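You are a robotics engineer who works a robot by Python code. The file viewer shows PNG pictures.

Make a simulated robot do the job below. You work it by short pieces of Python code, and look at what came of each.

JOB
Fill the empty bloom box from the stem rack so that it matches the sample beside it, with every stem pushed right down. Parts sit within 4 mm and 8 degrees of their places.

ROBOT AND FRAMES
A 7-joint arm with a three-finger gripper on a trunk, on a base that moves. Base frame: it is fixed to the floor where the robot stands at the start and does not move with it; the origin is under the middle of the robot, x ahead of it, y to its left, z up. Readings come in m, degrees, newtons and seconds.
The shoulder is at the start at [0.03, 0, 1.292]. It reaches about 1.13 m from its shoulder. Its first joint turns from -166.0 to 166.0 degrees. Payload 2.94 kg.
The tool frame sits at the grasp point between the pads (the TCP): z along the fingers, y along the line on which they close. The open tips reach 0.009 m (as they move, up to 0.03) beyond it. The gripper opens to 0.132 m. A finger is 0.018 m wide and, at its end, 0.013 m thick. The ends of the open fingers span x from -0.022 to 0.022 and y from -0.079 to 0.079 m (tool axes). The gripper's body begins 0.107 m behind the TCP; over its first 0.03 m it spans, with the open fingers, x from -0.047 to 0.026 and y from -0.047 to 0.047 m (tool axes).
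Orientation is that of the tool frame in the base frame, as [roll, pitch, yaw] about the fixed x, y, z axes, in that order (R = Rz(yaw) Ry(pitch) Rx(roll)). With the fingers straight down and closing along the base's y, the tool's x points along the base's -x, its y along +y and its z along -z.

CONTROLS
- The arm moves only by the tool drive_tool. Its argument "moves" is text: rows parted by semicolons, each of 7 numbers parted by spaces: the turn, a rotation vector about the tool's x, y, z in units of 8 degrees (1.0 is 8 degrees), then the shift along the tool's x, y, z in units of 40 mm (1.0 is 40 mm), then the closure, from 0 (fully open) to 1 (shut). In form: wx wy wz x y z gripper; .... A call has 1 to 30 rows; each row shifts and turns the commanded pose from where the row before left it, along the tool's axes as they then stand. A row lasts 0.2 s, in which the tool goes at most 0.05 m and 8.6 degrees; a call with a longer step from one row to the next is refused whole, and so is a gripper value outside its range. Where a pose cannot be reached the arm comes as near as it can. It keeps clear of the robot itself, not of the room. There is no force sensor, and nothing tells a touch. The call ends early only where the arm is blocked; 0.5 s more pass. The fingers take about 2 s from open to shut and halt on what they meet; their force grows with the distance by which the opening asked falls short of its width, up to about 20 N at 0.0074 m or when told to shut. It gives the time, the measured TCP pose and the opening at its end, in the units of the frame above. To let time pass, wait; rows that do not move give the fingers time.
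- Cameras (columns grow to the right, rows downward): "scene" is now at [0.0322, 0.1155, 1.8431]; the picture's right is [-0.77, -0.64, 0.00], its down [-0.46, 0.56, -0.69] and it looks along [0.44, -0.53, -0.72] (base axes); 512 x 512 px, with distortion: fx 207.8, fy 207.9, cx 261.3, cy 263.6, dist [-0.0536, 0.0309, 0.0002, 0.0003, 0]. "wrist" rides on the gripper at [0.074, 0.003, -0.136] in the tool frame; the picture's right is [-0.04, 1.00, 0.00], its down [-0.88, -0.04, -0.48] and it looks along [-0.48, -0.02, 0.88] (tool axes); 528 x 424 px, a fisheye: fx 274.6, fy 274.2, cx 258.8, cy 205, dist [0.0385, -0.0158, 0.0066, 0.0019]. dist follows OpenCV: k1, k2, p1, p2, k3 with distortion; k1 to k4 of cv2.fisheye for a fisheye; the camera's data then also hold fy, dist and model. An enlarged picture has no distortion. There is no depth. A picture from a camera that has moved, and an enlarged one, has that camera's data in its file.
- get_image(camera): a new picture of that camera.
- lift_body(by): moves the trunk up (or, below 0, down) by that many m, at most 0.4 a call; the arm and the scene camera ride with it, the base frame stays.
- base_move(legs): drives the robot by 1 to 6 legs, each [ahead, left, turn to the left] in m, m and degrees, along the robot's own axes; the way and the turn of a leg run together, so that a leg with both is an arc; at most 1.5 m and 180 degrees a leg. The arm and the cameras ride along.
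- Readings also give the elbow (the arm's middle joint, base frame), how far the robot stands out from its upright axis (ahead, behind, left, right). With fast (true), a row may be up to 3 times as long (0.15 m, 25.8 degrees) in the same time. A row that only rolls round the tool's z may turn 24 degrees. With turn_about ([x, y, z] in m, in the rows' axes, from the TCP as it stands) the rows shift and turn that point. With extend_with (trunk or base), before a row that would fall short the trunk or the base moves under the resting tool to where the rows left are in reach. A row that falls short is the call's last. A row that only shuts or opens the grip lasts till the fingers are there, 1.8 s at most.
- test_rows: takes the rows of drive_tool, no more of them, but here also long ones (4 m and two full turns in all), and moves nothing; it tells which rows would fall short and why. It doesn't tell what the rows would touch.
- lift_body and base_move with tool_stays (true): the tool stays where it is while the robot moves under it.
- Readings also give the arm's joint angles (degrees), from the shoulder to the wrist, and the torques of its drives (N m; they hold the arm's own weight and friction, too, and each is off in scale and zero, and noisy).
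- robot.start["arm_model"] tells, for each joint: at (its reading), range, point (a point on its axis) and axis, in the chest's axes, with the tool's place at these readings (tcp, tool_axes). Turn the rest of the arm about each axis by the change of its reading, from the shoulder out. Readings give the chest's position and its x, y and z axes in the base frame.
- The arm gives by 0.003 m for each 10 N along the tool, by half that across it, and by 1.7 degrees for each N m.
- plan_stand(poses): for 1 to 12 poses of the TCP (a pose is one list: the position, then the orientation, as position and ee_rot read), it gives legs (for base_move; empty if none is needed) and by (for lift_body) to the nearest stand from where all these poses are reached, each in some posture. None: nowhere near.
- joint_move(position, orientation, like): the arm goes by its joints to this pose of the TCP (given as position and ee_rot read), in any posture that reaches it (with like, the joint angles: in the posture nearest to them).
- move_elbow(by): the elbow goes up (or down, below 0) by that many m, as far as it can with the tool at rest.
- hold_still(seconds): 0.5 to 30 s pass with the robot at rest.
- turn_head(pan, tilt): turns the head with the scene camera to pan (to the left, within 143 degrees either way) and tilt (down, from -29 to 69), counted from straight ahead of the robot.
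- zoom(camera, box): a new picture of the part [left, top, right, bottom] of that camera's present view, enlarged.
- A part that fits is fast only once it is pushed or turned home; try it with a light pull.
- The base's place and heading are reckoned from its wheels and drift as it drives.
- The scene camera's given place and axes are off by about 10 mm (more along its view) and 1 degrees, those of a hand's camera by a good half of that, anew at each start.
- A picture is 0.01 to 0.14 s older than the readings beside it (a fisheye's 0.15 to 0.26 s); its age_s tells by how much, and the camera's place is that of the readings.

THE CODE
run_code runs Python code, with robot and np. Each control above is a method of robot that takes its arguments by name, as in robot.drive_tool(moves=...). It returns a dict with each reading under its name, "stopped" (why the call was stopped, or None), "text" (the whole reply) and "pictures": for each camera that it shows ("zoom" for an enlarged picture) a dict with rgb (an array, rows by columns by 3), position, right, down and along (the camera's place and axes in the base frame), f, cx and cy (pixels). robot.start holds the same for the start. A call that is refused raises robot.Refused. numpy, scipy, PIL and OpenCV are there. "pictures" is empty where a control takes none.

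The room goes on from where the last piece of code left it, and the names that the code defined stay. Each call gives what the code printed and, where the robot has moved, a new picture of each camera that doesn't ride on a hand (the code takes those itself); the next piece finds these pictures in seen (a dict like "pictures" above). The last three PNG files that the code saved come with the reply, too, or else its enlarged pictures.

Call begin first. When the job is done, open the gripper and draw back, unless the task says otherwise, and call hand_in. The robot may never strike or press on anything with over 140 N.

Request:
begin()

```text
The code runs in /workdir/runs/start0.
clock: 0.0
position: [0.2884, -0.4401, 1.0841]
ee_rot: [179.9, -0.1, 179.9]
width: 0.1318
joint angles: [59.8, 10.9, 29.8, 101.4, 0.0, 37.8, -59.8]
joint torques: [-1.11, -25.75, -21.52, -8.75, 0.0, -0.09, 0.35]
elbow: [0.1395, -0.1895, 1.6549]
trunk travel left (down, up): [-0.356, 0.184]
robot x, y, heading: [-0.0004, -0.0002, 0.1]
stands out: [0.35, 0.27, 0.27, 0.529]
chest position: [0.0034, -0.003, 1.2914]
chest axes: [[1.0, 0.0, -0.0024], [0.0, 1.0, 0.0024], [0.0024, -0.0024, 1.0]]
head pan, tilt: [-50.6, 46.2]
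at 0 s; pictures: scene
```

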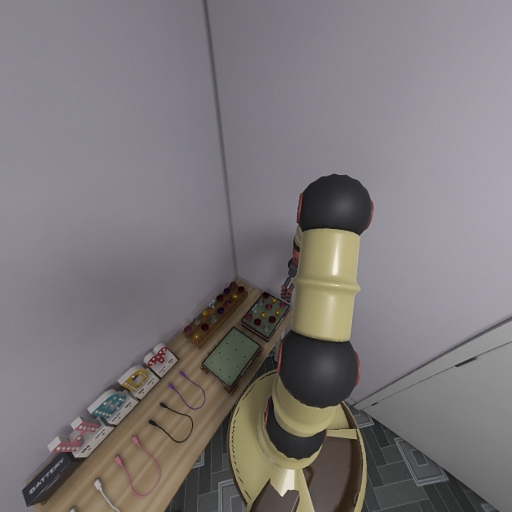

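```python
import numpy as np, cv2
from PIL import Image
print(robot.start.keys())
print(robot.start['arm_model'])
for k,v in robot.start['pictures'].items():
    print(k,{a:b for a,b in v.items() if a!='rgb'})
z=robot.zoom(camera='scene',box=[170,270,300,400])
print(z['text'])
p=z['pictures']['zoom']; print({a:b for a,b in p.items() if a!='rgb'}, p['rgb'].shape)
Image.fromarray(p['rgb']).save('z0.png')
w=robot.get_image(camera='wrist')
print(w['text'])
p=w['pictures']['wrist']; print({a:b for a,b in p.items() if a!='rgb'})
Image.fromarray(p['rgb']).save('w0.png')
```

```text
dict_keys(['stopped', 'text', 'clock', 'position', 'ee_rot', 'width', 'joint angles', 'joint torques', 'elbow', 'trunk travel left (down, up)', 'robot x, y, heading', 'stands out', 'chest position', 'chest axes', 'head pan, tilt', 'pictures', 'arm_model'])
{'at': [59.78, 10.86, 29.77, 101.41, 0.04, 37.85, -59.81], 'range': [[-164.0, 164.0], [-84.0, 118.0], [-26.0, 95.0], [2.0, 147.0], [-164.0, 164.0], [-115.0, 115.0], [-172.0, 172.0]], 'point': [[0.0273, 0.0027, -0.1769], [0.0269, 0.0031, 0.0011], [0.0475, -0.0328, 0.2209], [0.1364, -0.1855, 0.3641], [0.1939, -0.2842, 0.2859], [0.2814, -0.434, 0.0651], [0.2816, -0.4342, -0.0049]], 'axis': [[0.0024, -0.0024, -1.0], [0.8641, 0.5034, 0.0009], [0.8641, 0.5034, 0.0009], [0.8641, 0.5034, 0.0009], [0.3115, -0.5334, -0.7864], [0.8644, 0.5028, 0.0014], [0.0038, -0.0038, -1.0]], 'slides': [False, False, False, False, False, False, False], 'tcp': [0.2824, -0.435, -0.2029], 'tool_axes': [[-1.0, 0.0, -0.0038], [0.0, 1.0, -0.0038], [0.0038, -0.0038, -1.0]]}
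scene {'position': array([0.0322, 0.1155, 1.8431]), 'right': array([-7.722e-01, -6.354e-01,  4.000e-04]), 'down': array([-0.4603,  0.559 , -0.6897]), 'along': array([ 0.438 , -0.5327, -0.7241]), 'f': 207.8, 'cx': 261.3, 'cy': 263.6, 'fy': 207.9, 'dist': array([-0.0536,  0.0309,  0.0002,  0.0003,  0.    ]), 'model': 'radial', 'age_s': 0.039}
wrist {'position': array([ 0.2142, -0.4372,  1.2194]), 'right': array([0.0453, 0.999 , 0.001 ]), 'down': array([ 0.8792, -0.0403,  0.4748]), 'along': array([ 0.4744, -0.0206, -0.88  ]), 'f': 274.6, 'cx': 258.8, 'cy': 205.0, 'fy': 274.2, 'dist': array([ 0.0385, -0.0158,  0.0066,  0.0019]), 'model': 'fisheye', 'age_s': 0.194}
3.85 times; it has an f, cx and cy of its own
{'position': array([0.0322, 0.1155, 1.8431]), 'right': array([-7.722e-01, -6.354e-01,  4.000e-04]), 'down': array([-0.4603,  0.559 , -0.6897]), 'along': array([ 0.438 , -0.5327, -0.7241]), 'f': 800.5, 'cx': 360.0, 'cy': -24.8, 'age_s': 0.039} (512, 512, 3)
taken
{'position': array([ 0.2142, -0.4372,  1.2194]), 'right': array([0.0453, 0.999 , 0.001 ]), 'down': array([ 0.8792, -0.0403,  0.4748]), 'along': array([ 0.4744, -0.0206, -0.88  ]), 'f': 274.6, 'cx': 258.8, 'cy': 205.0, 'fy': 274.2, 'dist': array([ 0.0385, -0.0158,  0.0066,  0.0019]), 'model': 'fisheye', 'age_s': 0.194}
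at 0 s; pictures: z0.png, w0.png
```

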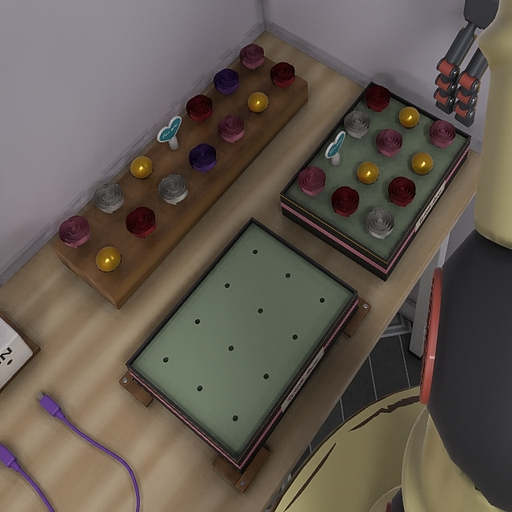

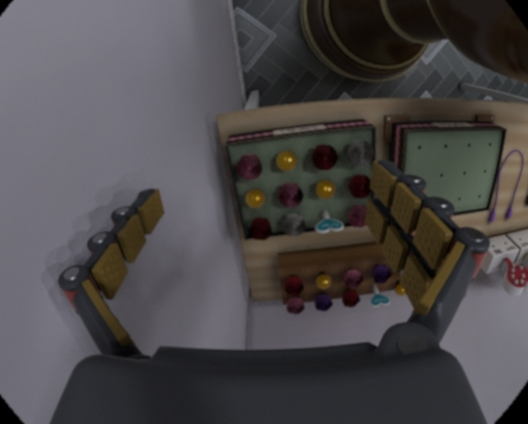

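```python
from scipy.spatial.transform import Rotation as Rot
import time
def save(p,name,scale=1):
    im=Image.fromarray(p['rgb'] if isinstance(p,dict) else p)
    if scale!=1: im=im.resize((int(im.width*scale),int(im.height*scale)),Image.BICUBIC)
    im.save(name)
def ray(p,u,v):
    fx=p['f']; fy=p.get('fy',fx)
    K=np.array([[fx,0,p['cx']],[0,fy,p['cy']],[0,0,1.]])
    pt=np.array([[[u,v]]],float)
    m=p.get('model')
    if m=='fisheye': x,y=cv2.fisheye.undistortPoints(pt,K,np.array(p['dist'],float))[0,0]
    elif m=='radial': x,y=cv2.undistortPoints(pt,K,np.array(p['dist'],float))[0,0]
    else: x,y=(u-p['cx'])/fx,(v-p['cy'])/fy
    d=x*np.array(p['right'])+y*np.array(p['down'])+np.array(p['along'])
    return np.array(p['position']),d/np.linalg.norm(d)
def proj(p,X):
    X=np.atleast_2d(X)-p['position']
    c=np.stack([X@p['right'],X@p['down'],X@p['along']],1)
    fx=p['f']; fy=p.get('fy',fx)
    K=np.array([[fx,0,p['cx']],[0,fy,p['cy']],[0,0,1.]])
    m=p.get('model')
    if m=='fisheye': return cv2.fisheye.projectPoints(c[:,None,:],np.zeros(3),np.zeros(3),K,np.array(p['dist'],float))[0][:,0]
    if m=='radial': return cv2.projectPoints(c[:,None,:],np.zeros(3),np.zeros(3),K,np.array(p['dist'],float))[0][:,0]
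    return np.stack([fx*c[:,0]/c[:,2]+p['cx'],fy*c[:,1]/c[:,2]+p['cy']],1)
def onz(p,u,v,z):
    o,d=ray(p,u,v); return o+d*(z-o[2])/d[2]
def tri(obs):
    A=np.zeros((3,3));b=np.zeros(3);R=[]
    for p,u,v in obs:
        o,d=ray(p,u,v);M=np.eye(3)-np.outer(d,d);A+=M;b+=M@o;R.append((o,M))
    X=np.linalg.solve(A,b)
    return X,[round(float(np.linalg.norm(M@(X-o))),4) for o,M in R]
np.set_printoptions(precision=4,suppress=True,linewidth=150)
z0=z['pictures']['zoom']; w0=w['pictures']['wrist']
for n,a,b in [('sample red corner',(378,97),(260,228)),('sample pink',(442,132),(249,166)),('sample grey',(380,222),(356,153)),('gold',(368,172),(325,189)),('rack pink',(252,55),(295,305)),('rack gold',(259,102),(324,282)),('hole',(322,300),(420,147))]:
    print(n,tri([(z0,*a),(w0,*b)]))
zs=robot.zoom(camera='scene',box=[235,283,300,348])['pictures']['zoom']; save(zs,'zs.png',2)
zr=robot.zoom(camera='scene',box=[176,274,256,354])['pictures']['zoom']; save(zr,'zr.png',2)
ww=robot.zoom(camera='wrist',box=[210,100,420,320])['pictures']['zoom']; save(ww,'ww.png',2)
```

```text
sample red corner (array([ 0.4591, -0.4452,  0.8398]), [0.0026, 0.0026])
sample pink (array([ 0.3505, -0.4573,  0.8371]), [0.0034, 0.0034])
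sample grey (array([ 0.3368, -0.2931,  0.8275]), [0.0043, 0.0043])
gold (array([ 0.3949, -0.3401,  0.8321]), [0.0038, 0.0038])
rack pink (array([ 0.6624, -0.3813,  0.836 ]), [0.0001, 0.0001])
rack gold (array([ 0.5933, -0.3257,  0.8376]), [0.003, 0.003])
hole (array([ 0.3316, -0.1683,  0.8106]), [0.0032, 0.0032])
at 0 s; pictures: zs.png, zr.png, ww.png
```

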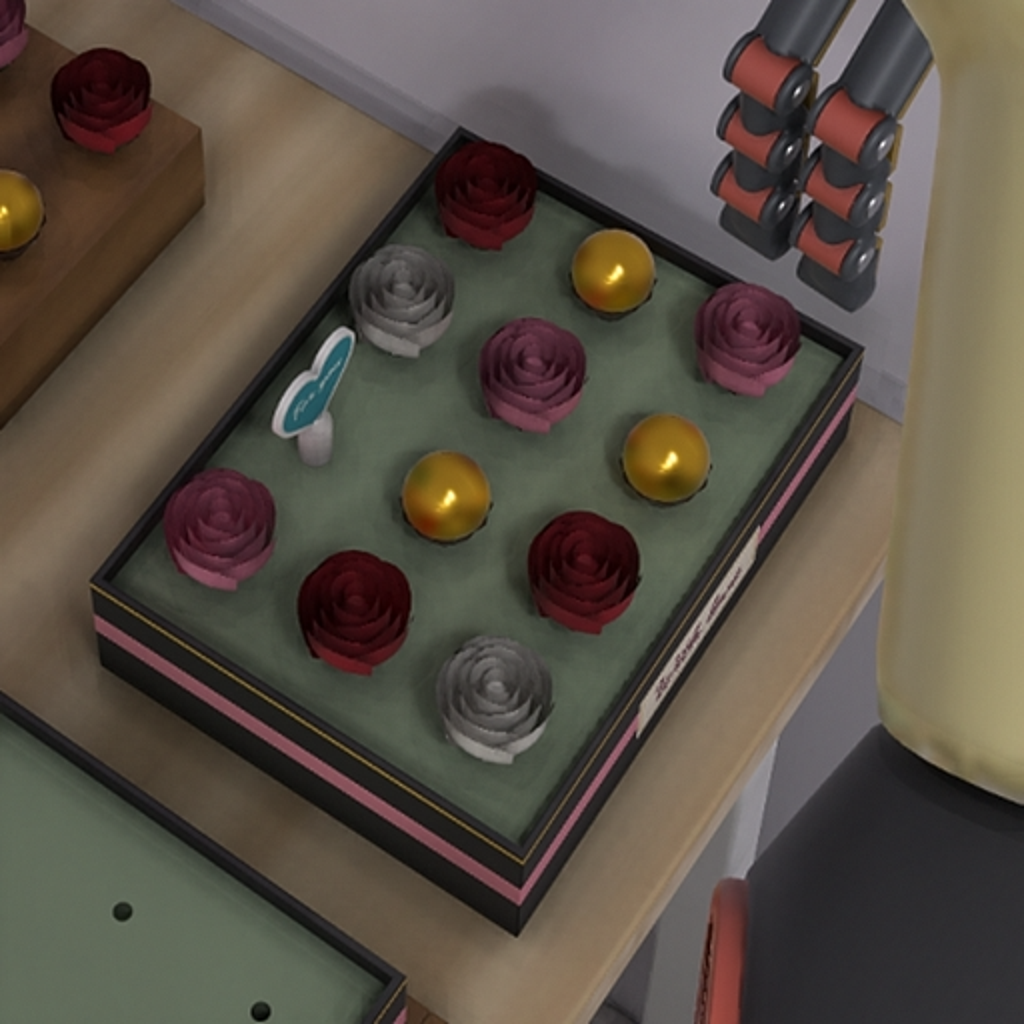

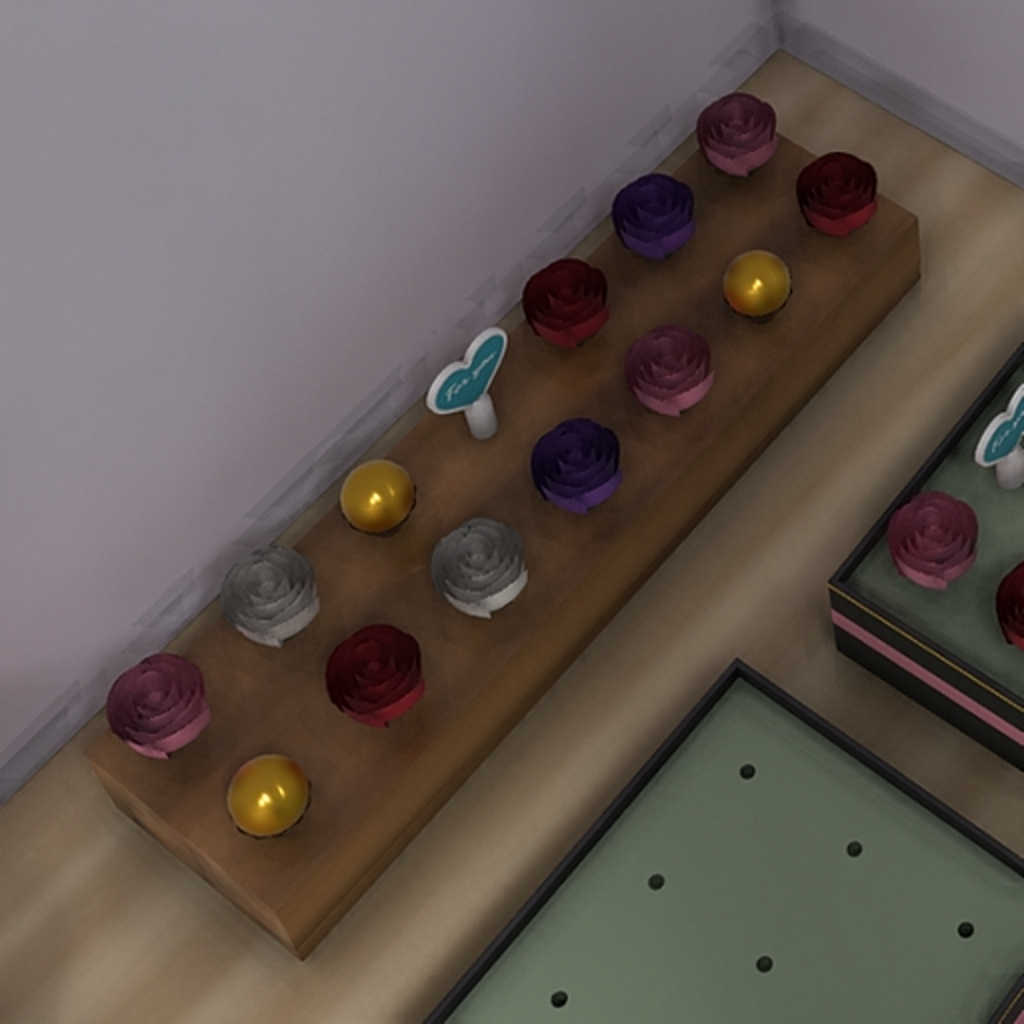

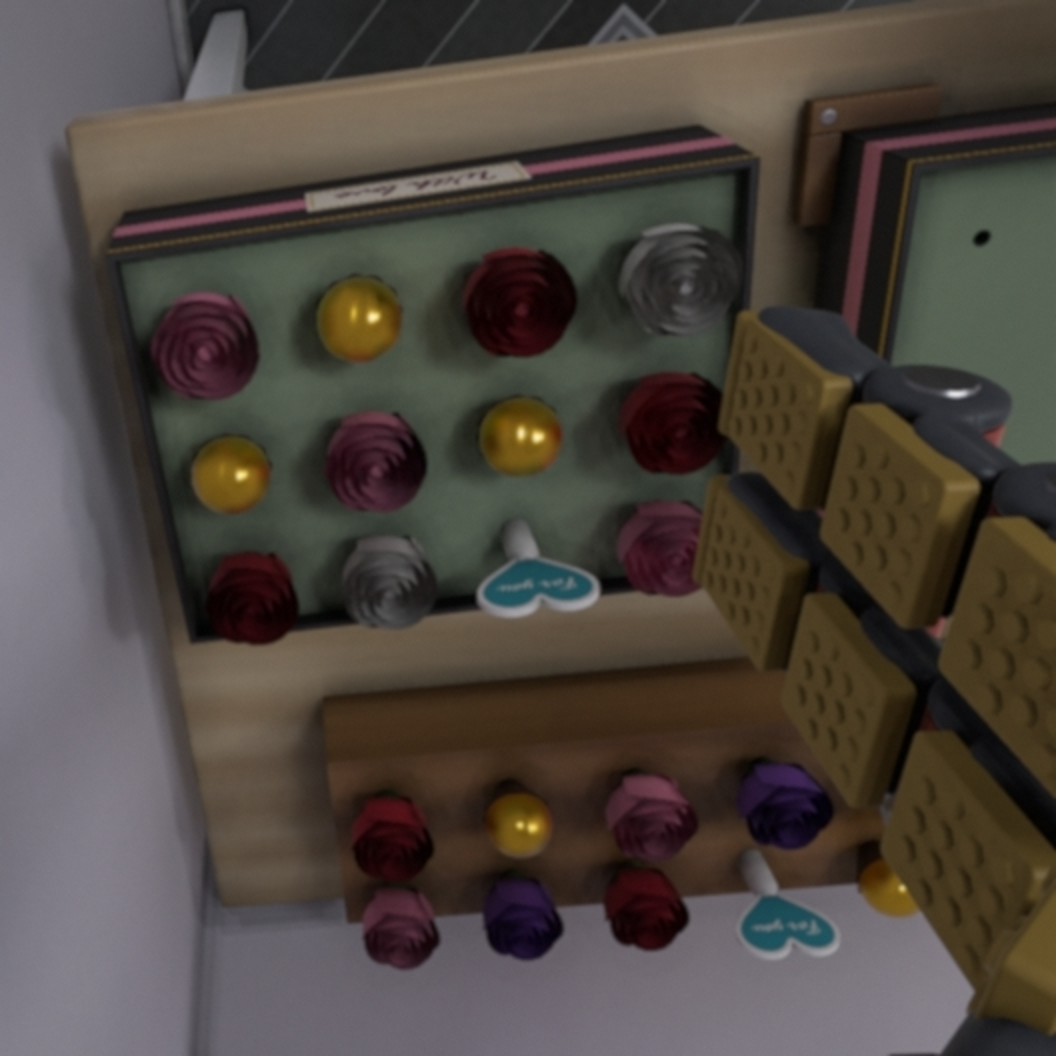

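```python
def RofE(e): return Rot.from_euler('xyz',e,degrees=True).as_matrix()
S={'r':robot.start,'g':0.0}
def pose(r=None):
    r=r or S['r']; return np.array(r['position'],float),RofE(r['ee_rot'])
def Rdown(yaw=0,tilt=0):
    # yaw about base z (0: closing along y, camera on the robot's side); tilt>0: fingers point forward (+x)
    return Rot.from_euler('y',-tilt,degrees=True).as_matrix()@Rot.from_euler('z',yaw,degrees=True).as_matrix()@np.diag([-1.,1,-1])
def rows_between(p0,R0,p1,R1,g,step=0.03,astep=6):
    rv=Rot.from_matrix(R0.T@R1).as_rotvec()
    n=int(max(1,np.ceil(np.linalg.norm(p1-p0)/step),np.ceil(np.degrees(np.linalg.norm(rv))/astep)))
    rows=[];R=R0.copy();dR=Rot.from_rotvec(rv/n).as_matrix()
    for i in range(n):
        sh=R.T@((p1-p0)/n)
        rows.append(list(np.degrees(rv/n)/8)+list(sh/0.04)+[g]);R=R@dR
    return rows
def fmt(rows): return '; '.join(' '.join('%.5f'%x for x in r) for r in rows)
def drive(rows):
    for i in range(0,len(rows),30):
        r=robot.drive_tool(moves=fmt(rows[i:i+30])); S['r']=r
        if r['stopped']: print('STOPPED',r['stopped']); break
    return r
def goto(p,R=None,g=None,step=0.03,astep=6,verbose=True):
    p0,R0=pose()
    if R is None: R=R0
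    if g is not None: S['g']=g
    p=np.array(p,float)
    r=drive(rows_between(p0,R0,p,R,S['g'],step,astep))
    p1,R1=pose()
    if verbose: print('at',p1,'err mm',np.round((p1-p)*1000,1),'rot err',np.round(np.degrees(Rot.from_matrix(R1@R.T).as_rotvec()),2),'w',r['width'],'t',r['clock'])
    return r
r=goto([0.40,-0.09,1.05],Rdown())
print(r['text']); print(r['pictures'].keys())
w1=robot.get_image(camera='wrist')['pictures']['wrist']; save(w1,'w1.png',2)
r=robot.turn_head(pan=-15,tilt=55); print(r['text'])
```

```text
at [ 0.3968 -0.0892  1.0499] err mm [-3.2  0.8 -0.1] rot err [ 0.   0.1 -0.1] w 0.1318 t 3.8
clock: 3.8
position: [0.3968, -0.0892, 1.0499]
ee_rot: [180.0, -0.1, 179.9]
width: 0.1318
joint angles: [14.0, -1.5, 36.8, 118.9, 0.2, 25.7, -14.2]
joint torques: [-1.33, -17.62, -18.28, -7.05, -0.05, -0.1, 0.38]
elbow: [0.1829, -0.0396, 1.6736]
joints allow a turn about the tool's z of: [180.0, -150.0]
trunk travel left (down, up): [-0.356, 0.184]
robot x, y, heading: [-0.0004, -0.0002, 0.1]
stands out: [0.457, 0.27, 0.27, 0.27]
chest position: [0.0047, 0.001, 1.2918]
chest axes: [[1.0, 0.0001, -0.003], [-0.0001, 1.0, -0.0003], [0.003, 0.0003, 1.0]]
head pan, tilt: [-50.6, 46.2]
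dict_keys([])
clock: 5.2
position: [0.397, -0.0892, 1.0497]
ee_rot: [180.0, -0.1, 179.9]
width: 0.1318
joint angles: [14.0, -1.5, 36.8, 118.9, 0.2, 25.7, -14.1]
joint torques: [-1.22, -18.05, -18.36, -7.01, 0.01, -0.12, 0.35]
elbow: [0.1829, -0.0396, 1.6736]
trunk travel left (down, up): [-0.356, 0.184]
robot x, y, heading: [-0.0004, -0.0002, 0.1]
stands out: [0.457, 0.27, 0.275, 0.27]
chest position: [0.0049, 0.001, 1.2918]
chest axes: [[1.0, 0.0, -0.0031], [0.0, 1.0, -0.0003], [0.0031, 0.0003, 1.0]]
head pan, tilt: [-14.9, 55.0]
at 5 s; pictures: scene, w1.png
```

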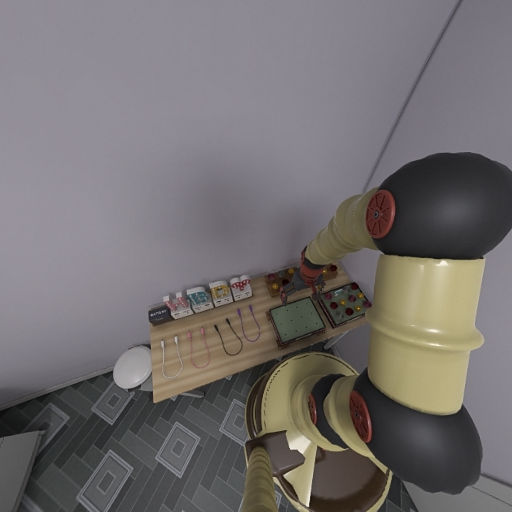

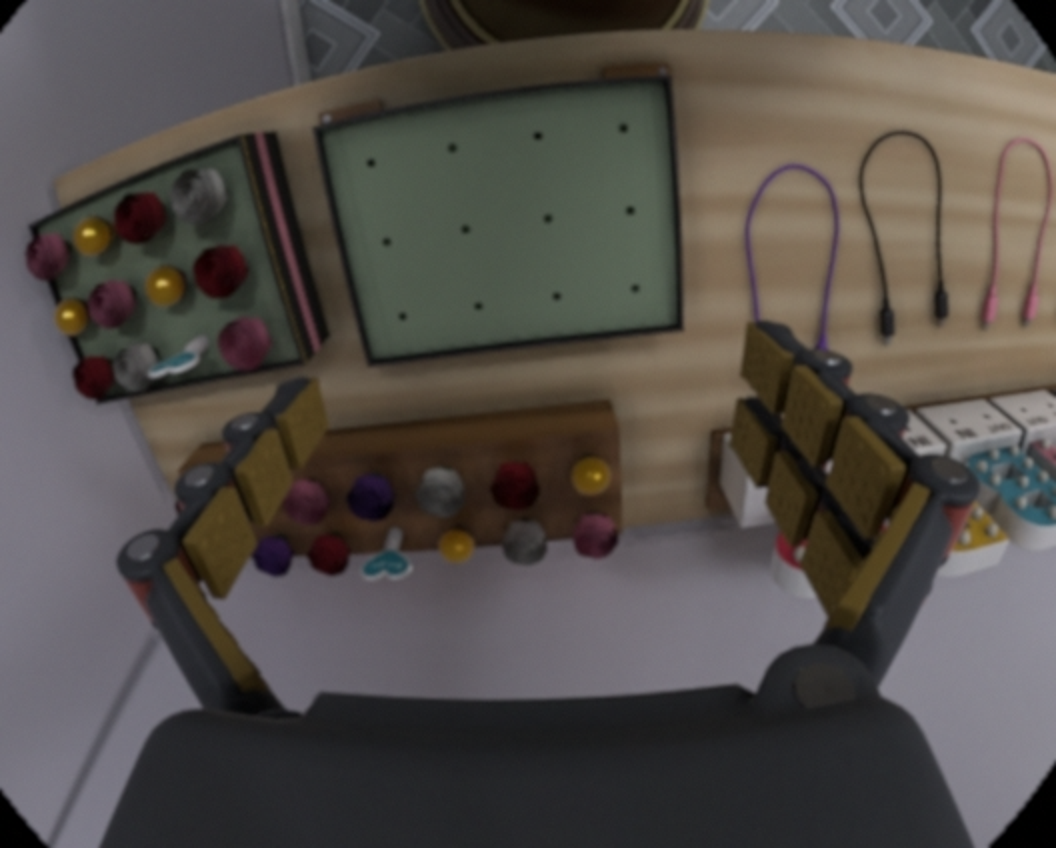

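```python
def wrist(): 
    return robot.get_image(camera='wrist')['pictures']['wrist']
def zoomat(X,half,cam='wrist',base=None):
    base=base or robot.get_image(camera=cam)['pictures'][cam]
    u,v=proj(base,X)[0]
    H,W=base['rgb'].shape[:2]
    box=[int(max(0,u-half)),int(max(0,v-half)),int(min(W,u+half)),int(min(H,v+half))]
    return robot.zoom(camera=cam,box=box)['pictures']['zoom']
hp=np.array([[623,128],[538,136],[452,148],[371,162],[630,211],[548,218],[465,229],[387,241],[635,288],[557,296],[478,306],[403,316]])/2-0.25
H0=np.array([onz(w1,u,v,0.81) for u,v in hp]); print(H0)
r=goto([0.40,-0.09,1.05],Rdown())
r=goto([0.40,-0.09,0.97],Rdown())
w2=wrist(); save(w2,'w2.png',2)
zz=zoomat(H0.mean(0),130,base=w2); save(zz,'z2.png',2); print({a:b for a,b in zz.items() if a!='rgb'},zz['rgb'].shape)
print(proj(zz,H0))
```

```text
[[ 0.3175 -0.0163  0.81  ]
 [ 0.3223 -0.0724  0.81  ]
 [ 0.3272 -0.1291  0.81  ]
 [ 0.3314 -0.1845  0.81  ]
 [ 0.3742 -0.0115  0.81  ]
 [ 0.3781 -0.0676  0.81  ]
 [ 0.383  -0.1243  0.81  ]
 [ 0.3873 -0.1793  0.81  ]
 [ 0.4296 -0.0067  0.81  ]
 [ 0.4341 -0.0627  0.81  ]
 [ 0.439  -0.1192  0.81  ]
 [ 0.4433 -0.1744  0.81  ]]
at [ 0.4007 -0.0898  1.0508] err mm [0.7 0.2 0.8] rot err [-0.1 -0.2 -0. ] w 0.1318 t 5.8
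at [ 0.3985 -0.0901  0.9706] err mm [-1.5 -0.1  0.6] rot err [-0.2  0.1  0. ] w 0.1318 t 6.8
{'position': array([ 0.3253, -0.0857,  1.1059]), 'right': array([ 0.0441,  0.999 , -0.002 ]), 'down': array([ 0.8797, -0.0379,  0.4739]), 'along': array([ 0.4734, -0.0227, -0.8805]), 'f': 420.3, 'cx': 280.3, 'cy': 436.7, 'age_s': 0.186} (528, 528, 3)
[[394.9175 190.1099]
 [302.5829 203.8402]
 [211.9386 217.3777]
 [125.4509 229.1847]
 [394.93   287.6285]
 [311.2049 297.4864]
 [228.7845 308.6323]
 [150.4633 318.5041]
 [395.0168 366.4314]
 [318.5312 375.4183]
 [243.1712 384.787 ]
 [170.9981 393.0446]]
at 7 s; pictures: scene, w2.png, z2.png
```

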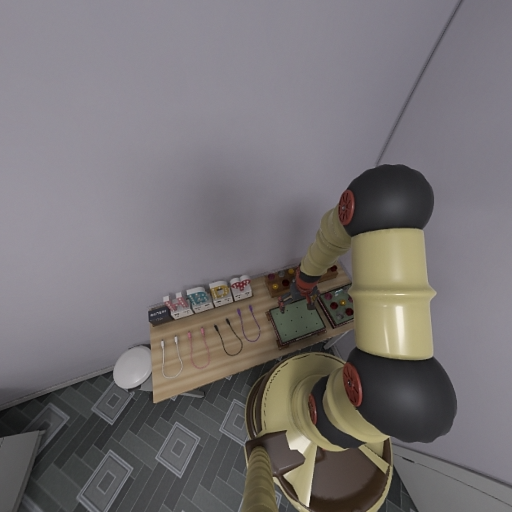

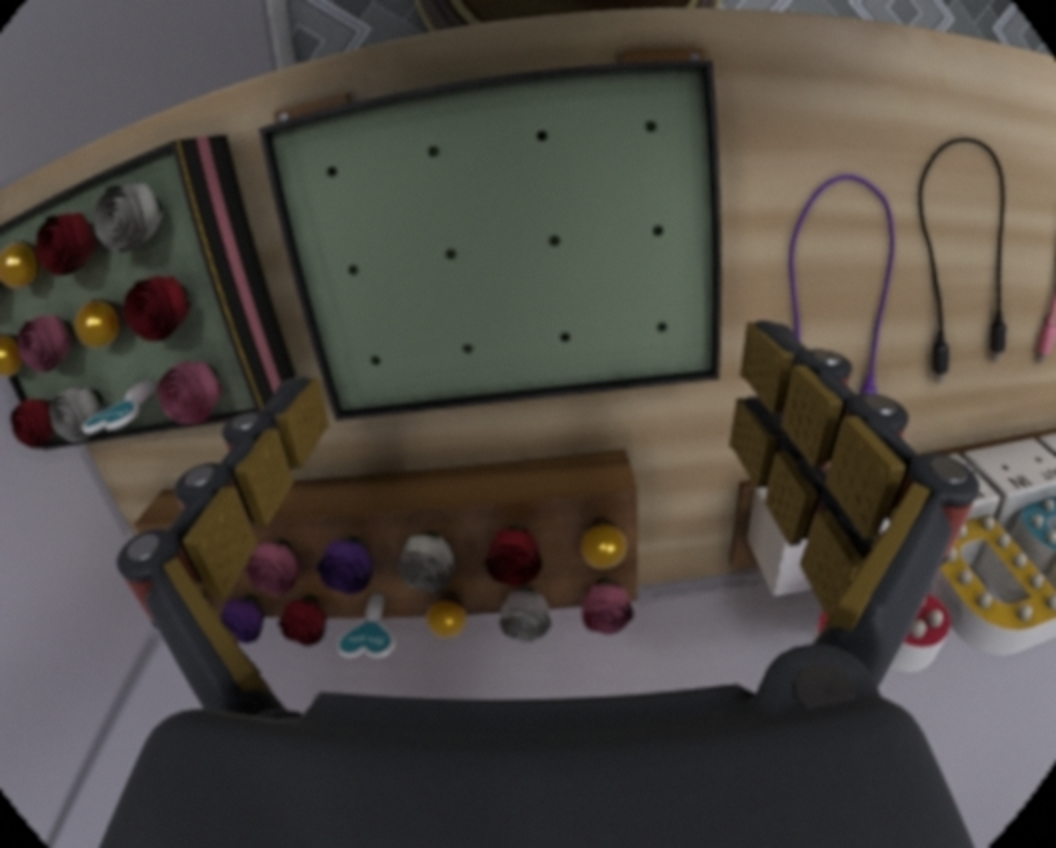

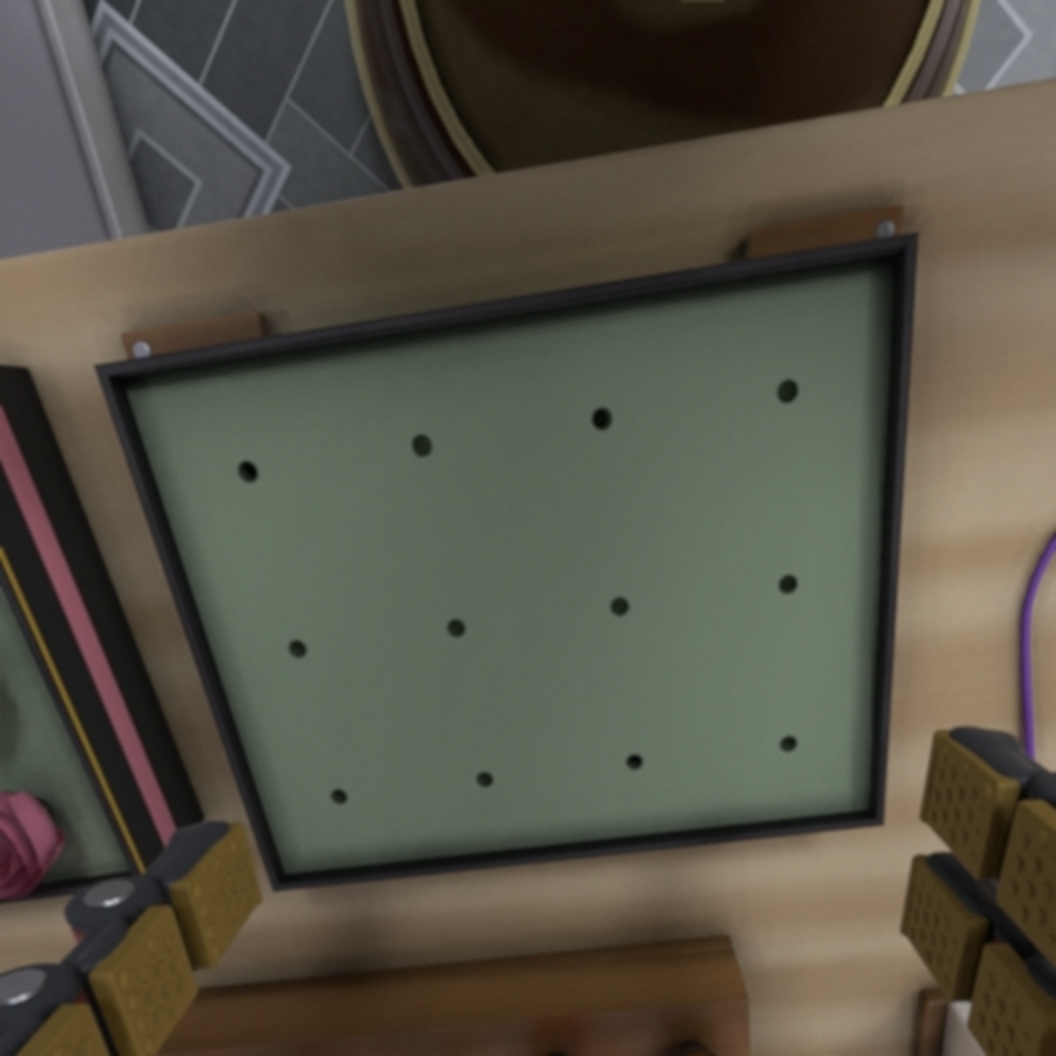

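```python
def find_dark(p,uv,rad):
    g=p['rgb'].astype(float).mean(2);H,W=g.shape
    u,v=uv
    if not(rad<u<W-rad-1 and rad<v<H-rad-1): return None
    x0,y0=int(u-rad),int(v-rad);sub=g[y0:y0+2*rad+1,x0:x0+2*rad+1]
    col=np.median(p['rgb'][y0:y0+2*rad+1,x0:x0+2*rad+1].reshape(-1,3),0)
    if not(col[1]>col[0]+3 and col[1]>col[2]+3): return None
    bg=np.median(sub);d=cv2.GaussianBlur(bg-sub,(0,0),0.7)
    m=(d>0.3*bg).astype(np.uint8)
    n,lab,st,cen=cv2.connectedComponentsWithStats(m)
    best=None
    for i in range(1,n):
        x,y,w_,h_,a=st[i]
        if x==0 or y==0 or x+w_>=sub.shape[1] or y+h_>=sub.shape[0] or a<4: continue
        dist=np.hypot(cen[i][0]-rad,cen[i][1]-rad)
        if best is None or dist<best[0]: best=(dist,i)
    if best is None: return None
    mk=cv2.dilate((lab==best[1]).astype(np.uint8),np.ones((5,5)))
    wt=np.clip(d/bg-0.08,0,0.32)*mk
    yy,xx=np.mgrid[:sub.shape[0],:sub.shape[1]]
    return np.array([x0+(wt*xx).sum()/wt.sum(),y0+(wt*yy).sum()/wt.sum(),st[best[1]][4]])
CAL=[]
def snap():
    r=robot.hold_still(seconds=0.5); S['r']=r
    b=wrist(); uv=proj(b,H0); c=(uv.max(0)+uv.min(0))/2; half=(uv.max(0)-uv.min(0)).max()/2+22
    box=[int(max(0,c[0]-half)),int(max(0,c[1]-half)),int(min(528,c[0]+half)),int(min(424,c[1]+half))]
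    zz=robot.zoom(camera='wrist',box=box)['pictures']['zoom']
    det=[find_dark(zz,q,20) for q in proj(zz,H0)]
    CAL.append(dict(r=r,b=b,z=zz,det=det))
    p,R=pose(r)
    Rc=np.stack([b['right'],b['down'],b['along']],1)
    print(' n',sum(d is not None for d in det),'cam in tool',R.T@(b['position']-p),np.degrees(Rot.from_matrix(R.T@Rc).as_rotvec()))
snap()
for p,yaw,tilt in [([0.40,-0.09,0.90],0,0),([0.36,-0.05,0.90],0,0),([0.42,-0.13,0.92],0,0),([0.40,-0.09,0.93],40,0),([0.40,-0.09,0.93],85,0),([0.40,-0.09,0.93],0,0),([0.40,-0.09,0.93],-40,0),([0.40,-0.09,0.93],-85,0),([0.40,-0.09,0.93],0,-15),([0.36,-0.09,0.93],0,20),([0.40,-0.09,1.03],0,0)]:
    goto(p,Rdown(yaw,tilt)); snap()
```

```text
n 12 cam in tool [ 0.0722  0.0043 -0.1354] [-21.9446 -22.7286  90.4405]
at [ 0.4005 -0.0899  0.8967] err mm [ 0.5  0.1 -3.3] rot err [-0.2  0.  -0. ] w 0.1318 t 8.4
 n 12 cam in tool [ 0.0738  0.0028 -0.1367] [-22.0577 -22.7989  90.5053]
at [ 0.3598 -0.0485  0.9034] err mm [-0.2  1.5  3.4] rot err [ 0.3 -0.2 -0.2] w 0.1318 t 9.8
 n 1 cam in tool [ 0.0728  0.0034 -0.1374] [-21.8284 -22.9368  90.2178]
at [ 0.4204 -0.1303  0.9172] err mm [ 0.4 -0.3 -2.8] rot err [-0.   0.3  0.1] w 0.1318 t 12.1
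 n 11 cam in tool [ 0.0726  0.003  -0.1366] [-21.978  -22.8151  90.3557]
at [ 0.4004 -0.0917  0.9329] err mm [ 0.4 -1.7  2.9] rot err [-0.09 -0.21  0.2 ] w 0.1318 t 15.1
 n 12 cam in tool [ 0.0737  0.003  -0.1363] [-21.9782 -22.8681  90.3592]
at [ 0.4006 -0.0893  0.9291] err mm [ 0.6  0.7 -0.9] rot err [0.22 0.28 0.2 ] w 0.1318 t 17.7
 n 6 cam in tool [ 0.0724  0.0036 -0.1363] [-21.8497 -22.9218  90.4405]
at [ 0.4003 -0.0894  0.9309] err mm [0.3 0.6 0.9] rot err [-0.3 -0.   0.1] w 0.1318 t 21.5
 n 12 cam in tool [ 0.0736  0.0023 -0.1356] [-21.851  -22.8653  90.4318]
at [ 0.4007 -0.0901  0.9295] err mm [ 0.7 -0.1 -0.5] rot err [-0.13 -0.15 -0.2 ] w 0.1318 t 23.8
 n 1 cam in tool [ 0.0734  0.0018 -0.1373] [-21.9361 -22.8765  90.4324]
at [ 0.3998 -0.0927  0.9303] err mm [-0.2 -2.7  0.3] rot err [ 0.09  0.11 -0.3 ] w 0.1318 t 26.2
 n 0 cam in tool [ 0.0741  0.0048 -0.1358] [-21.8894 -22.9292  90.3995]
at [ 0.3998 -0.0901  0.9315] err mm [-0.2 -0.1  1.5] rot err [0.29 0.2  0.22] w 0.1318 t 30.1
 n 12 cam in tool [ 0.0738  0.0034 -0.1354] [-21.7674 -22.9524  90.3052]
at [ 0.3604 -0.0904  0.9298] err mm [ 0.4 -0.4 -0.2] rot err [-0.19  0.   -0.17] w 0.1318 t 34.4
 n 0 cam in tool [ 0.0727  0.0022 -0.134 ] [-21.8568 -22.8086  90.4219]
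at [ 0.3909 -0.0899  1.0029] err mm [ -9.1   0.1 -27.1] rot err [-0.3  -5.4  -0.11] w 0.1318 t 37.2
 n 12 cam in tool [ 0.0733  0.0027 -0.136 ] [-22.1175 -22.8192  90.2503]
at 38 s; pictures: scene, 054_zoom.png, 058_zoom.png, 062_zoom.png
```

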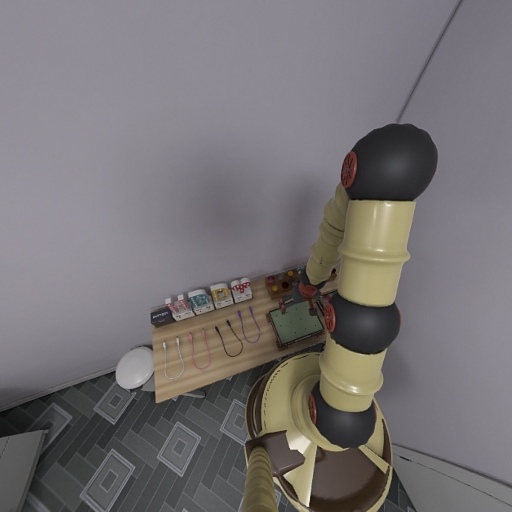

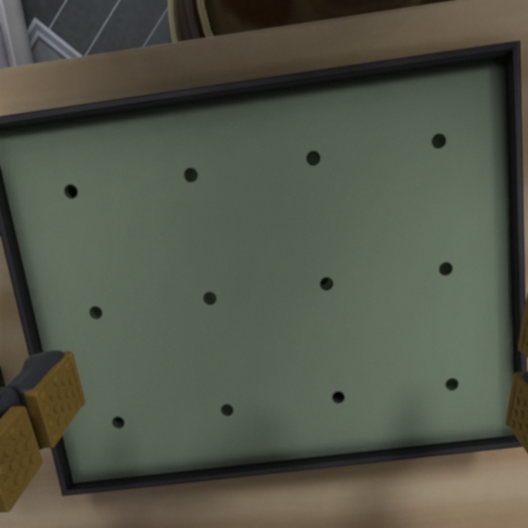

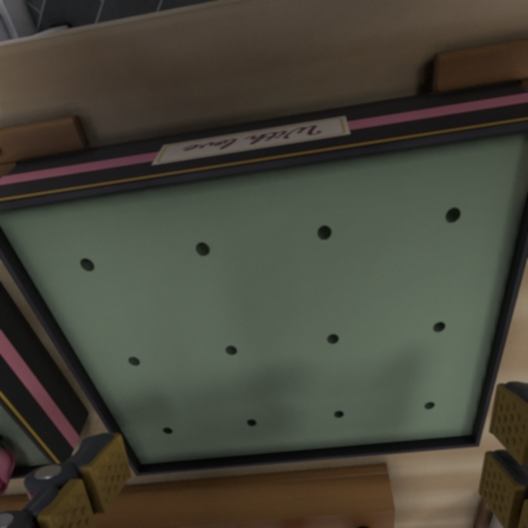

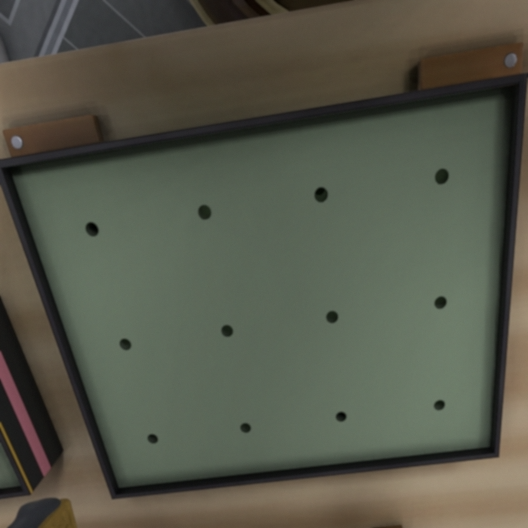

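```python
print(S['r']['text'])
from scipy.optimize import least_squares
def corr(p,c):
    q=dict(p);Rc=np.stack([p['right'],p['down'],p['along']],1)
    U,_,Vt=np.linalg.svd(Rc);Rc=U@Vt
    q['position']=np.array(p['position'])+Rc@c[:3]
    Rn=Rc@Rot.from_rotvec(c[3:6]).as_matrix()
    q['right'],q['down'],q['along']=Rn[:,0],Rn[:,1],Rn[:,2]
    return q
def grid(g):
    x0,y0,z0,th,a,b=g
    ex=np.array([np.cos(th),np.sin(th),0]);ey=np.array([-np.sin(th),np.cos(th),0])
    return np.array([np.array([x0,y0,z0])+ex*a*(i-1)+ey*b*(1.5-j) for i in range(3) for j in range(4)])
def res(x,C):
    Hh=grid(x[6:]);out=[]
    for c in C:
        q=corr(c['z'],x[:6]);uv=proj(q,Hh)
        for k,d in enumerate(c['det']):
            if d is not None:
                dist=(Hh[k]-q['position'])@q['along']
                out+=list((uv[k]-d[:2])/q['f']*dist*1000)
    return np.array(out)
x=np.r_[np.zeros(6),0.38,-0.095,0.81,0.085,0.056,0.056]
good=[c for c in CAL if sum(d is not None for d in c['det'])>=11]
s=least_squares(res,x,args=(good,),loss='soft_l1');x=s.x;print(x,np.sqrt(np.mean(s.fun**2)))
for c in CAL:
    c['det']=[find_dark(c['z'],q,20) for q in proj(corr(c['z'],x[:6]),grid(x[6:]))]
    print(sum(d is not None for d in c['det']),end=' ')
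s=least_squares(res,x,args=(CAL,),loss='soft_l1');x=s.x;print(x,np.sqrt(np.mean(s.fun**2)))
for c in CAL:
    e=res(x,[c]).reshape(-1,2)
    if len(e): print(len(e),e.mean(0),e.std(0))
```

```text
clock: 37.7
position: [0.3908, -0.0895, 1.0029]
ee_rot: [-179.6, 5.2, 179.9]
width: 0.1318
joint angles: [14.9, 34.7, -7.5, 147.8, 108.1, 1.1, -123.0]
joint torques: [-1.55, -23.15, -12.38, -2.61, -0.05, -0.02, 0.41]
elbow: [0.2858, -0.0734, 1.6829]
trunk travel left (down, up): [-0.381, 0.159]
robot x, y, heading: [-0.0004, -0.0002, 0.1]
stands out: [0.428, 0.27, 0.274, 0.27]
chest position: [0.0047, -0.0003, 1.316]
chest axes: [[1.0, 0.0, -0.0039], [0.0, 1.0, -0.0001], [0.0039, 0.0001, 1.0]]
head pan, tilt: [-14.9, 55.0]
[ 0.0018 -0.001  -0.0067 -0.0146 -0.0235 -0.006   0.3809 -0.1016  0.8321  0.0825  0.0539  0.0539] 0.4063510515601216
12 12 11 11 12 12 12 12 12 12 12 12 [ 0.001  -0.0013 -0.0077 -0.0156 -0.0234  0.0012  0.3804 -0.1017  0.8322  0.0756  0.0541  0.0541] 0.5122499536826991
12 [-0.5186 -0.411 ] [0.1495 0.1367]
12 [-0.1461  0.1686] [0.1475 0.1376]
11 [-0.4424 -0.1486] [0.3169 0.2863]
11 [-0.0378 -0.1676] [0.1046 0.0744]
12 [ 0.3159 -0.1152] [0.0824 0.0756]
12 [-0.7214 -0.1402] [0.1389 0.1081]
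12 [ 1.2147 -0.0594] [0.0977 0.1253]
12 [ 1.0617 -0.2951] [0.207  0.2092]
12 [-0.498   0.8998] [0.0624 0.13  ]
12 [0.2462 0.0345] [0.0918 0.14  ]
12 [ 0.3483 -0.0295] [0.2505 0.0852]
12 [-0.3796  0.4252] [0.1715 0.1223]
at 38 s; pictures: none, as the robot has not moved
```

```python
CC=x[:6].copy(); G=x[6:].copy(); HH=grid(G)
r=robot.joint_move(position=[0.42,-0.09,1.0],orientation=[180,0,180],like=[14,-1.5,36.8,118.9,0.2,25.7,-14.2]); S['r']=r; print(r['text'])
S['cp']=np.array([0.42,-0.09,1.0]); S['cR']=Rdown()
def cgo(p,R=None,g=None,step=0.03,astep=6,verbose=True):
    if R is None: R=S['cR']
    if g is not None: S['g']=g
    p=np.array(p,float)
    r=drive(rows_between(S['cp'],S['cR'],p,R,S['g'],step,astep))
    S['cp']=p.copy();S['cR']=R.copy()
    p1,R1=pose()
    e=(p1-p)*1000; er=np.degrees(Rot.from_matrix(R1@R.T).as_rotvec())
    if verbose or np.abs(e).max()>4: print('at',p1,'err mm',np.round(e,1),'rot err',np.round(er,2),'w',r['width'],'t',r['clock'])
    return r
RCT=Rot.from_rotvec(np.radians([-21.92,-22.87,90.39])).as_matrix(); PCT=np.array([0.0733,0.003,-0.1362])
def pnp():
    b=wrist(); uv=proj(corr(b,CC),HH); c=(uv.max(0)+uv.min(0))/2; half=(uv.max(0)-uv.min(0)).max()/2+22
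    box=[int(max(0,c[0]-half)),int(max(0,c[1]-half)),int(min(528,c[0]+half)),int(min(424,c[1]+half))]
    zz=robot.zoom(camera='wrist',box=box)['pictures']['zoom']; q=corr(zz,CC)
    det=[find_dark(zz,u,16) for u in proj(q,HH)]
    idx=[k for k,d in enumerate(det) if d is not None];D=np.array([det[k][:2] for k in idx])
    s=least_squares(lambda c:(proj(corr(q,c),HH[idx])-D).ravel(),np.zeros(6),loss='soft_l1')
    def tcp(q):
        Rc=np.stack([q['right'],q['down'],q['along']],1);R=Rc@Rot.from_rotvec(CC[3:]).as_matrix().T@RCT.T
        return q['position']-R@RCT@CC[:3]-R@PCT,R
    return tcp(corr(q,s.x)),tcp(q),len(idx)
for p in [[0.42,-0.09,0.93],[0.421,-0.09,0.93],[0.422,-0.09,0.93],[0.422,-0.089,0.93],[0.422,-0.088,0.93],[0.42,-0.09,0.93],[0.42,-0.09,0.91],[0.42,-0.09,0.93],[0.39,-0.09,0.93],[0.39,-0.12,0.93],[0.42,-0.09,0.93]]:
    r=cgo(p,verbose=False); m,_=pose()
    r2=robot.hold_still(seconds=0.5); m2,_=pose(r2)
    (pv,Rv),(pc,Rc_),n=pnp()
    print(p,'read',np.round((m-p)*1e3,1),'read2',np.round((m2-p)*1e3,1),'cam',np.round((pc-p)*1e3,1),'vis',np.round((pv-p)*1e3,1),np.round(np.degrees(Rot.from_matrix(Rv@Rdown().T).as_rotvec()),2),n)
```

```text
clock: 40.9
position: [0.421, -0.0896, 1.0005]
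ee_rot: [-180.0, 0.1, -179.8]
width: 0.1318
joint angles: [13.2, 32.6, -12.2, 142.9, 0.4, 16.3, -13.8]
joint torques: [-1.64, -23.96, -13.44, -5.29, -0.05, -0.08, 0.35]
elbow: [0.264, -0.0541, 1.6544]
trunk travel left (down, up): [-0.381, 0.159]
robot x, y, heading: [-0.0004, -0.0002, 0.1]
stands out: [0.477, 0.27, 0.275, 0.27]
chest position: [0.0055, 0.0005, 1.2705]
chest axes: [[1.0, 0.0, -0.004], [0.0, 1.0, -0.0002], [0.004, 0.0002, 1.0]]
head pan, tilt: [-14.9, 55.0]
[0.42, -0.09, 0.93] read [ 1.3 -1.  -1.4] read2 [ 0.9 -0.8 -1.3] cam [ 1.7  0.6 -0.7] vis [ 1.2 -1.2 -0.4] [0.31 0.18 0.2 ] 12
[0.421, -0.09, 0.93] read [ 1.3 -1.7 -0.8] read2 [ 1.3 -1.7 -0.9] cam [ 0.6  0.2 -1.5] vis [ 1.8 -1.2 -0. ] [0.33 0.16 0.22] 12
[0.422, -0.09, 0.93] read [ 0.8 -0.5  0.2] read2 [ 0.6 -0.8  0.5] cam [ 1.  -0.3  0.4] vis [ 2.  -0.2 -0.4] [0.31 0.17 0.21] 12
[0.422, -0.089, 0.93] read [ 1.7  0.9 -0.3] read2 [ 1.6  0.9 -0.3] cam [ 1.5  0.7 -0.9] vis [ 2.1 -0.1 -0.4] [0.32 0.16 0.21] 12
[0.422, -0.088, 0.93] read [ 0.6  0.2 -1.1] read2 [ 0.7  0.2 -1. ] cam [-0.5  0.1 -1.8] vis [ 1.2 -0.4 -0.8] [0.3  0.17 0.22] 12
[0.42, -0.09, 0.93] read [ 1.9  0.7 -0.8] read2 [ 1.9  1.  -1.3] cam [ 1.5  1.  -0.9] vis [ 1.6  0.4 -0.6] [0.32 0.17 0.21] 12
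[0.42, -0.09, 0.91] read [3.1 1.9 0.3] read2 [2.6 2.  0.5] cam [ 2.8  0.9 -0.1] vis [ 2.6  0.7 -0. ] [0.3  0.15 0.22] 12
[0.42, -0.09, 0.93] read [-0.4  0.7  0.2] read2 [ 1.3  0.6 -1.3] cam [ 2.1  1.9 -0.8] vis [ 3.2  0.2 -0.5] [0.32 0.19 0.22] 12
[0.39, -0.09, 0.93] read [-0.6 -0.8 -1.2] read2 [0.4 0.7 0.7] cam [-1.4  0.1 -0.1] vis [ 0.5 -0.4 -0.2] [0.32 0.22 0.21] 12
[0.39, -0.12, 0.93] read [ 0.9 -1.7 -1.8] read2 [ 0.9 -1.7 -1.8] cam [ 0.1 -1.7 -1.3] vis [ 1.3 -1.6 -0.9] [0.28 0.21 0.23] 11
[0.42, -0.09, 0.93] read [-0.5  0.9  0.2] read2 [-0.3  1.   0. ] cam [-1.3  0.9  1. ] vis [-0.7  0.4  0.3] [0.32 0.17 0.19] 12
at 55 s; pictures: scene, 100_zoom.png, 104_zoom.png, 108_zoom.png
```

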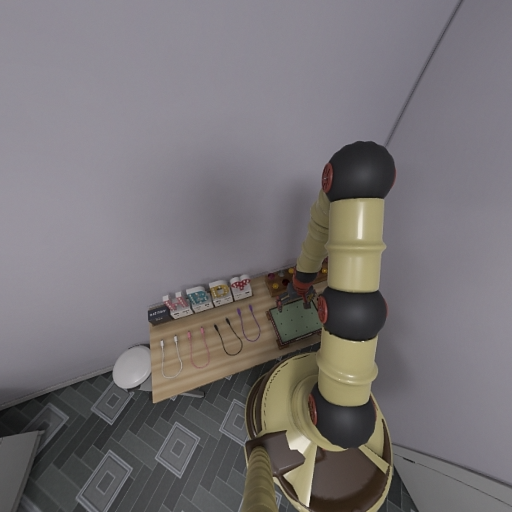

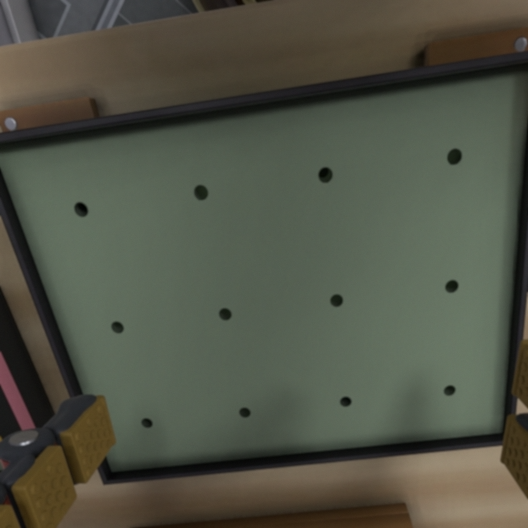

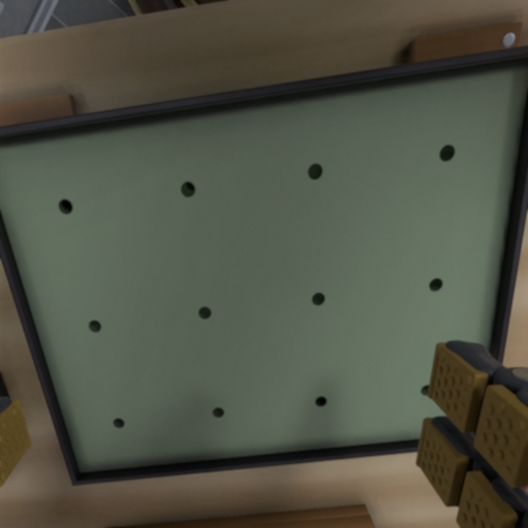

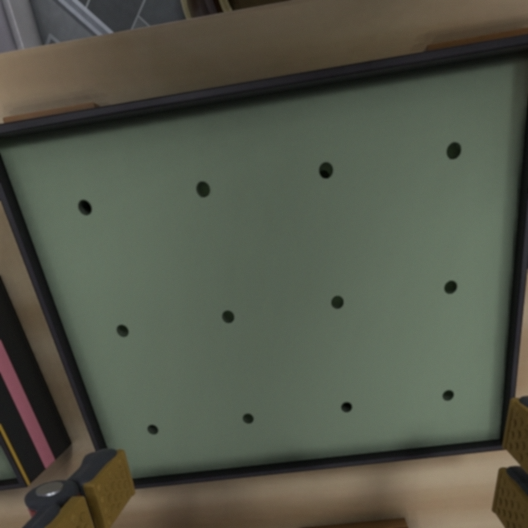

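```python
def wz(X,half):
    b=corr(wrist(),CC); u,v=proj(b,X)[0]
    box=[int(max(0,u-half)),int(max(0,v-half)),int(min(528,u+half)),int(min(424,v+half))]
    return corr(robot.zoom(camera='wrist',box=box)['pictures']['zoom'],CC)
V=[]
for p in [[0.50,-0.06,0.96],[0.50,-0.20,0.96],[0.50,-0.33,0.96]]:
    r=cgo(p); robot.hold_still(seconds=0.5)
    b=corr(wrist(),CC); zz=wz([0.62,p[1],0.86],100); V.append((b,zz)); save(zz,'v%d.png'%len(V),2)
print(r['text'])
```

```text
at [ 0.4997 -0.0586  0.96  ] err mm [-0.3  1.4  0. ] rot err [-0.1  0.1  0.3] w 0.1318 t 56.1
at [ 0.4999 -0.1994  0.9594] err mm [-0.1  0.6 -0.6] rot err [0.2 0.  0.2] w 0.1318 t 58.5
at [ 0.501  -0.3325  0.9597] err mm [ 1.  -2.5 -0.3] rot err [0.2 0.  0.2] w 0.1318 t 60.6
clock: 60.6
position: [0.501, -0.3325, 0.9597]
ee_rot: [179.8, 0.0, -179.8]
width: 0.1318
joint angles: [35.4, 48.6, -8.3, 112.2, 0.4, 27.3, -36.0]
joint torques: [-1.38, -34.82, -19.27, -6.88, -0.04, -0.19, 0.35]
elbow: [0.3114, -0.1986, 1.5782]
joints allow a turn about the tool's z of: [200.0, -130.0]
trunk travel left (down, up): [-0.351, 0.189]
robot x, y, heading: [-0.0004, -0.0002, 0.1]
stands out: [0.568, 0.27, 0.271, 0.421]
chest position: [0.006, -0.0023, 1.2861]
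chest axes: [[1.0, 0.0, -0.0047], [0.0, 1.0, 0.0018], [0.0047, -0.0018, 1.0]]
head pan, tilt: [-14.9, 55.0]
at 61 s; pictures: scene, v1.png, v2.png, v3.png
```

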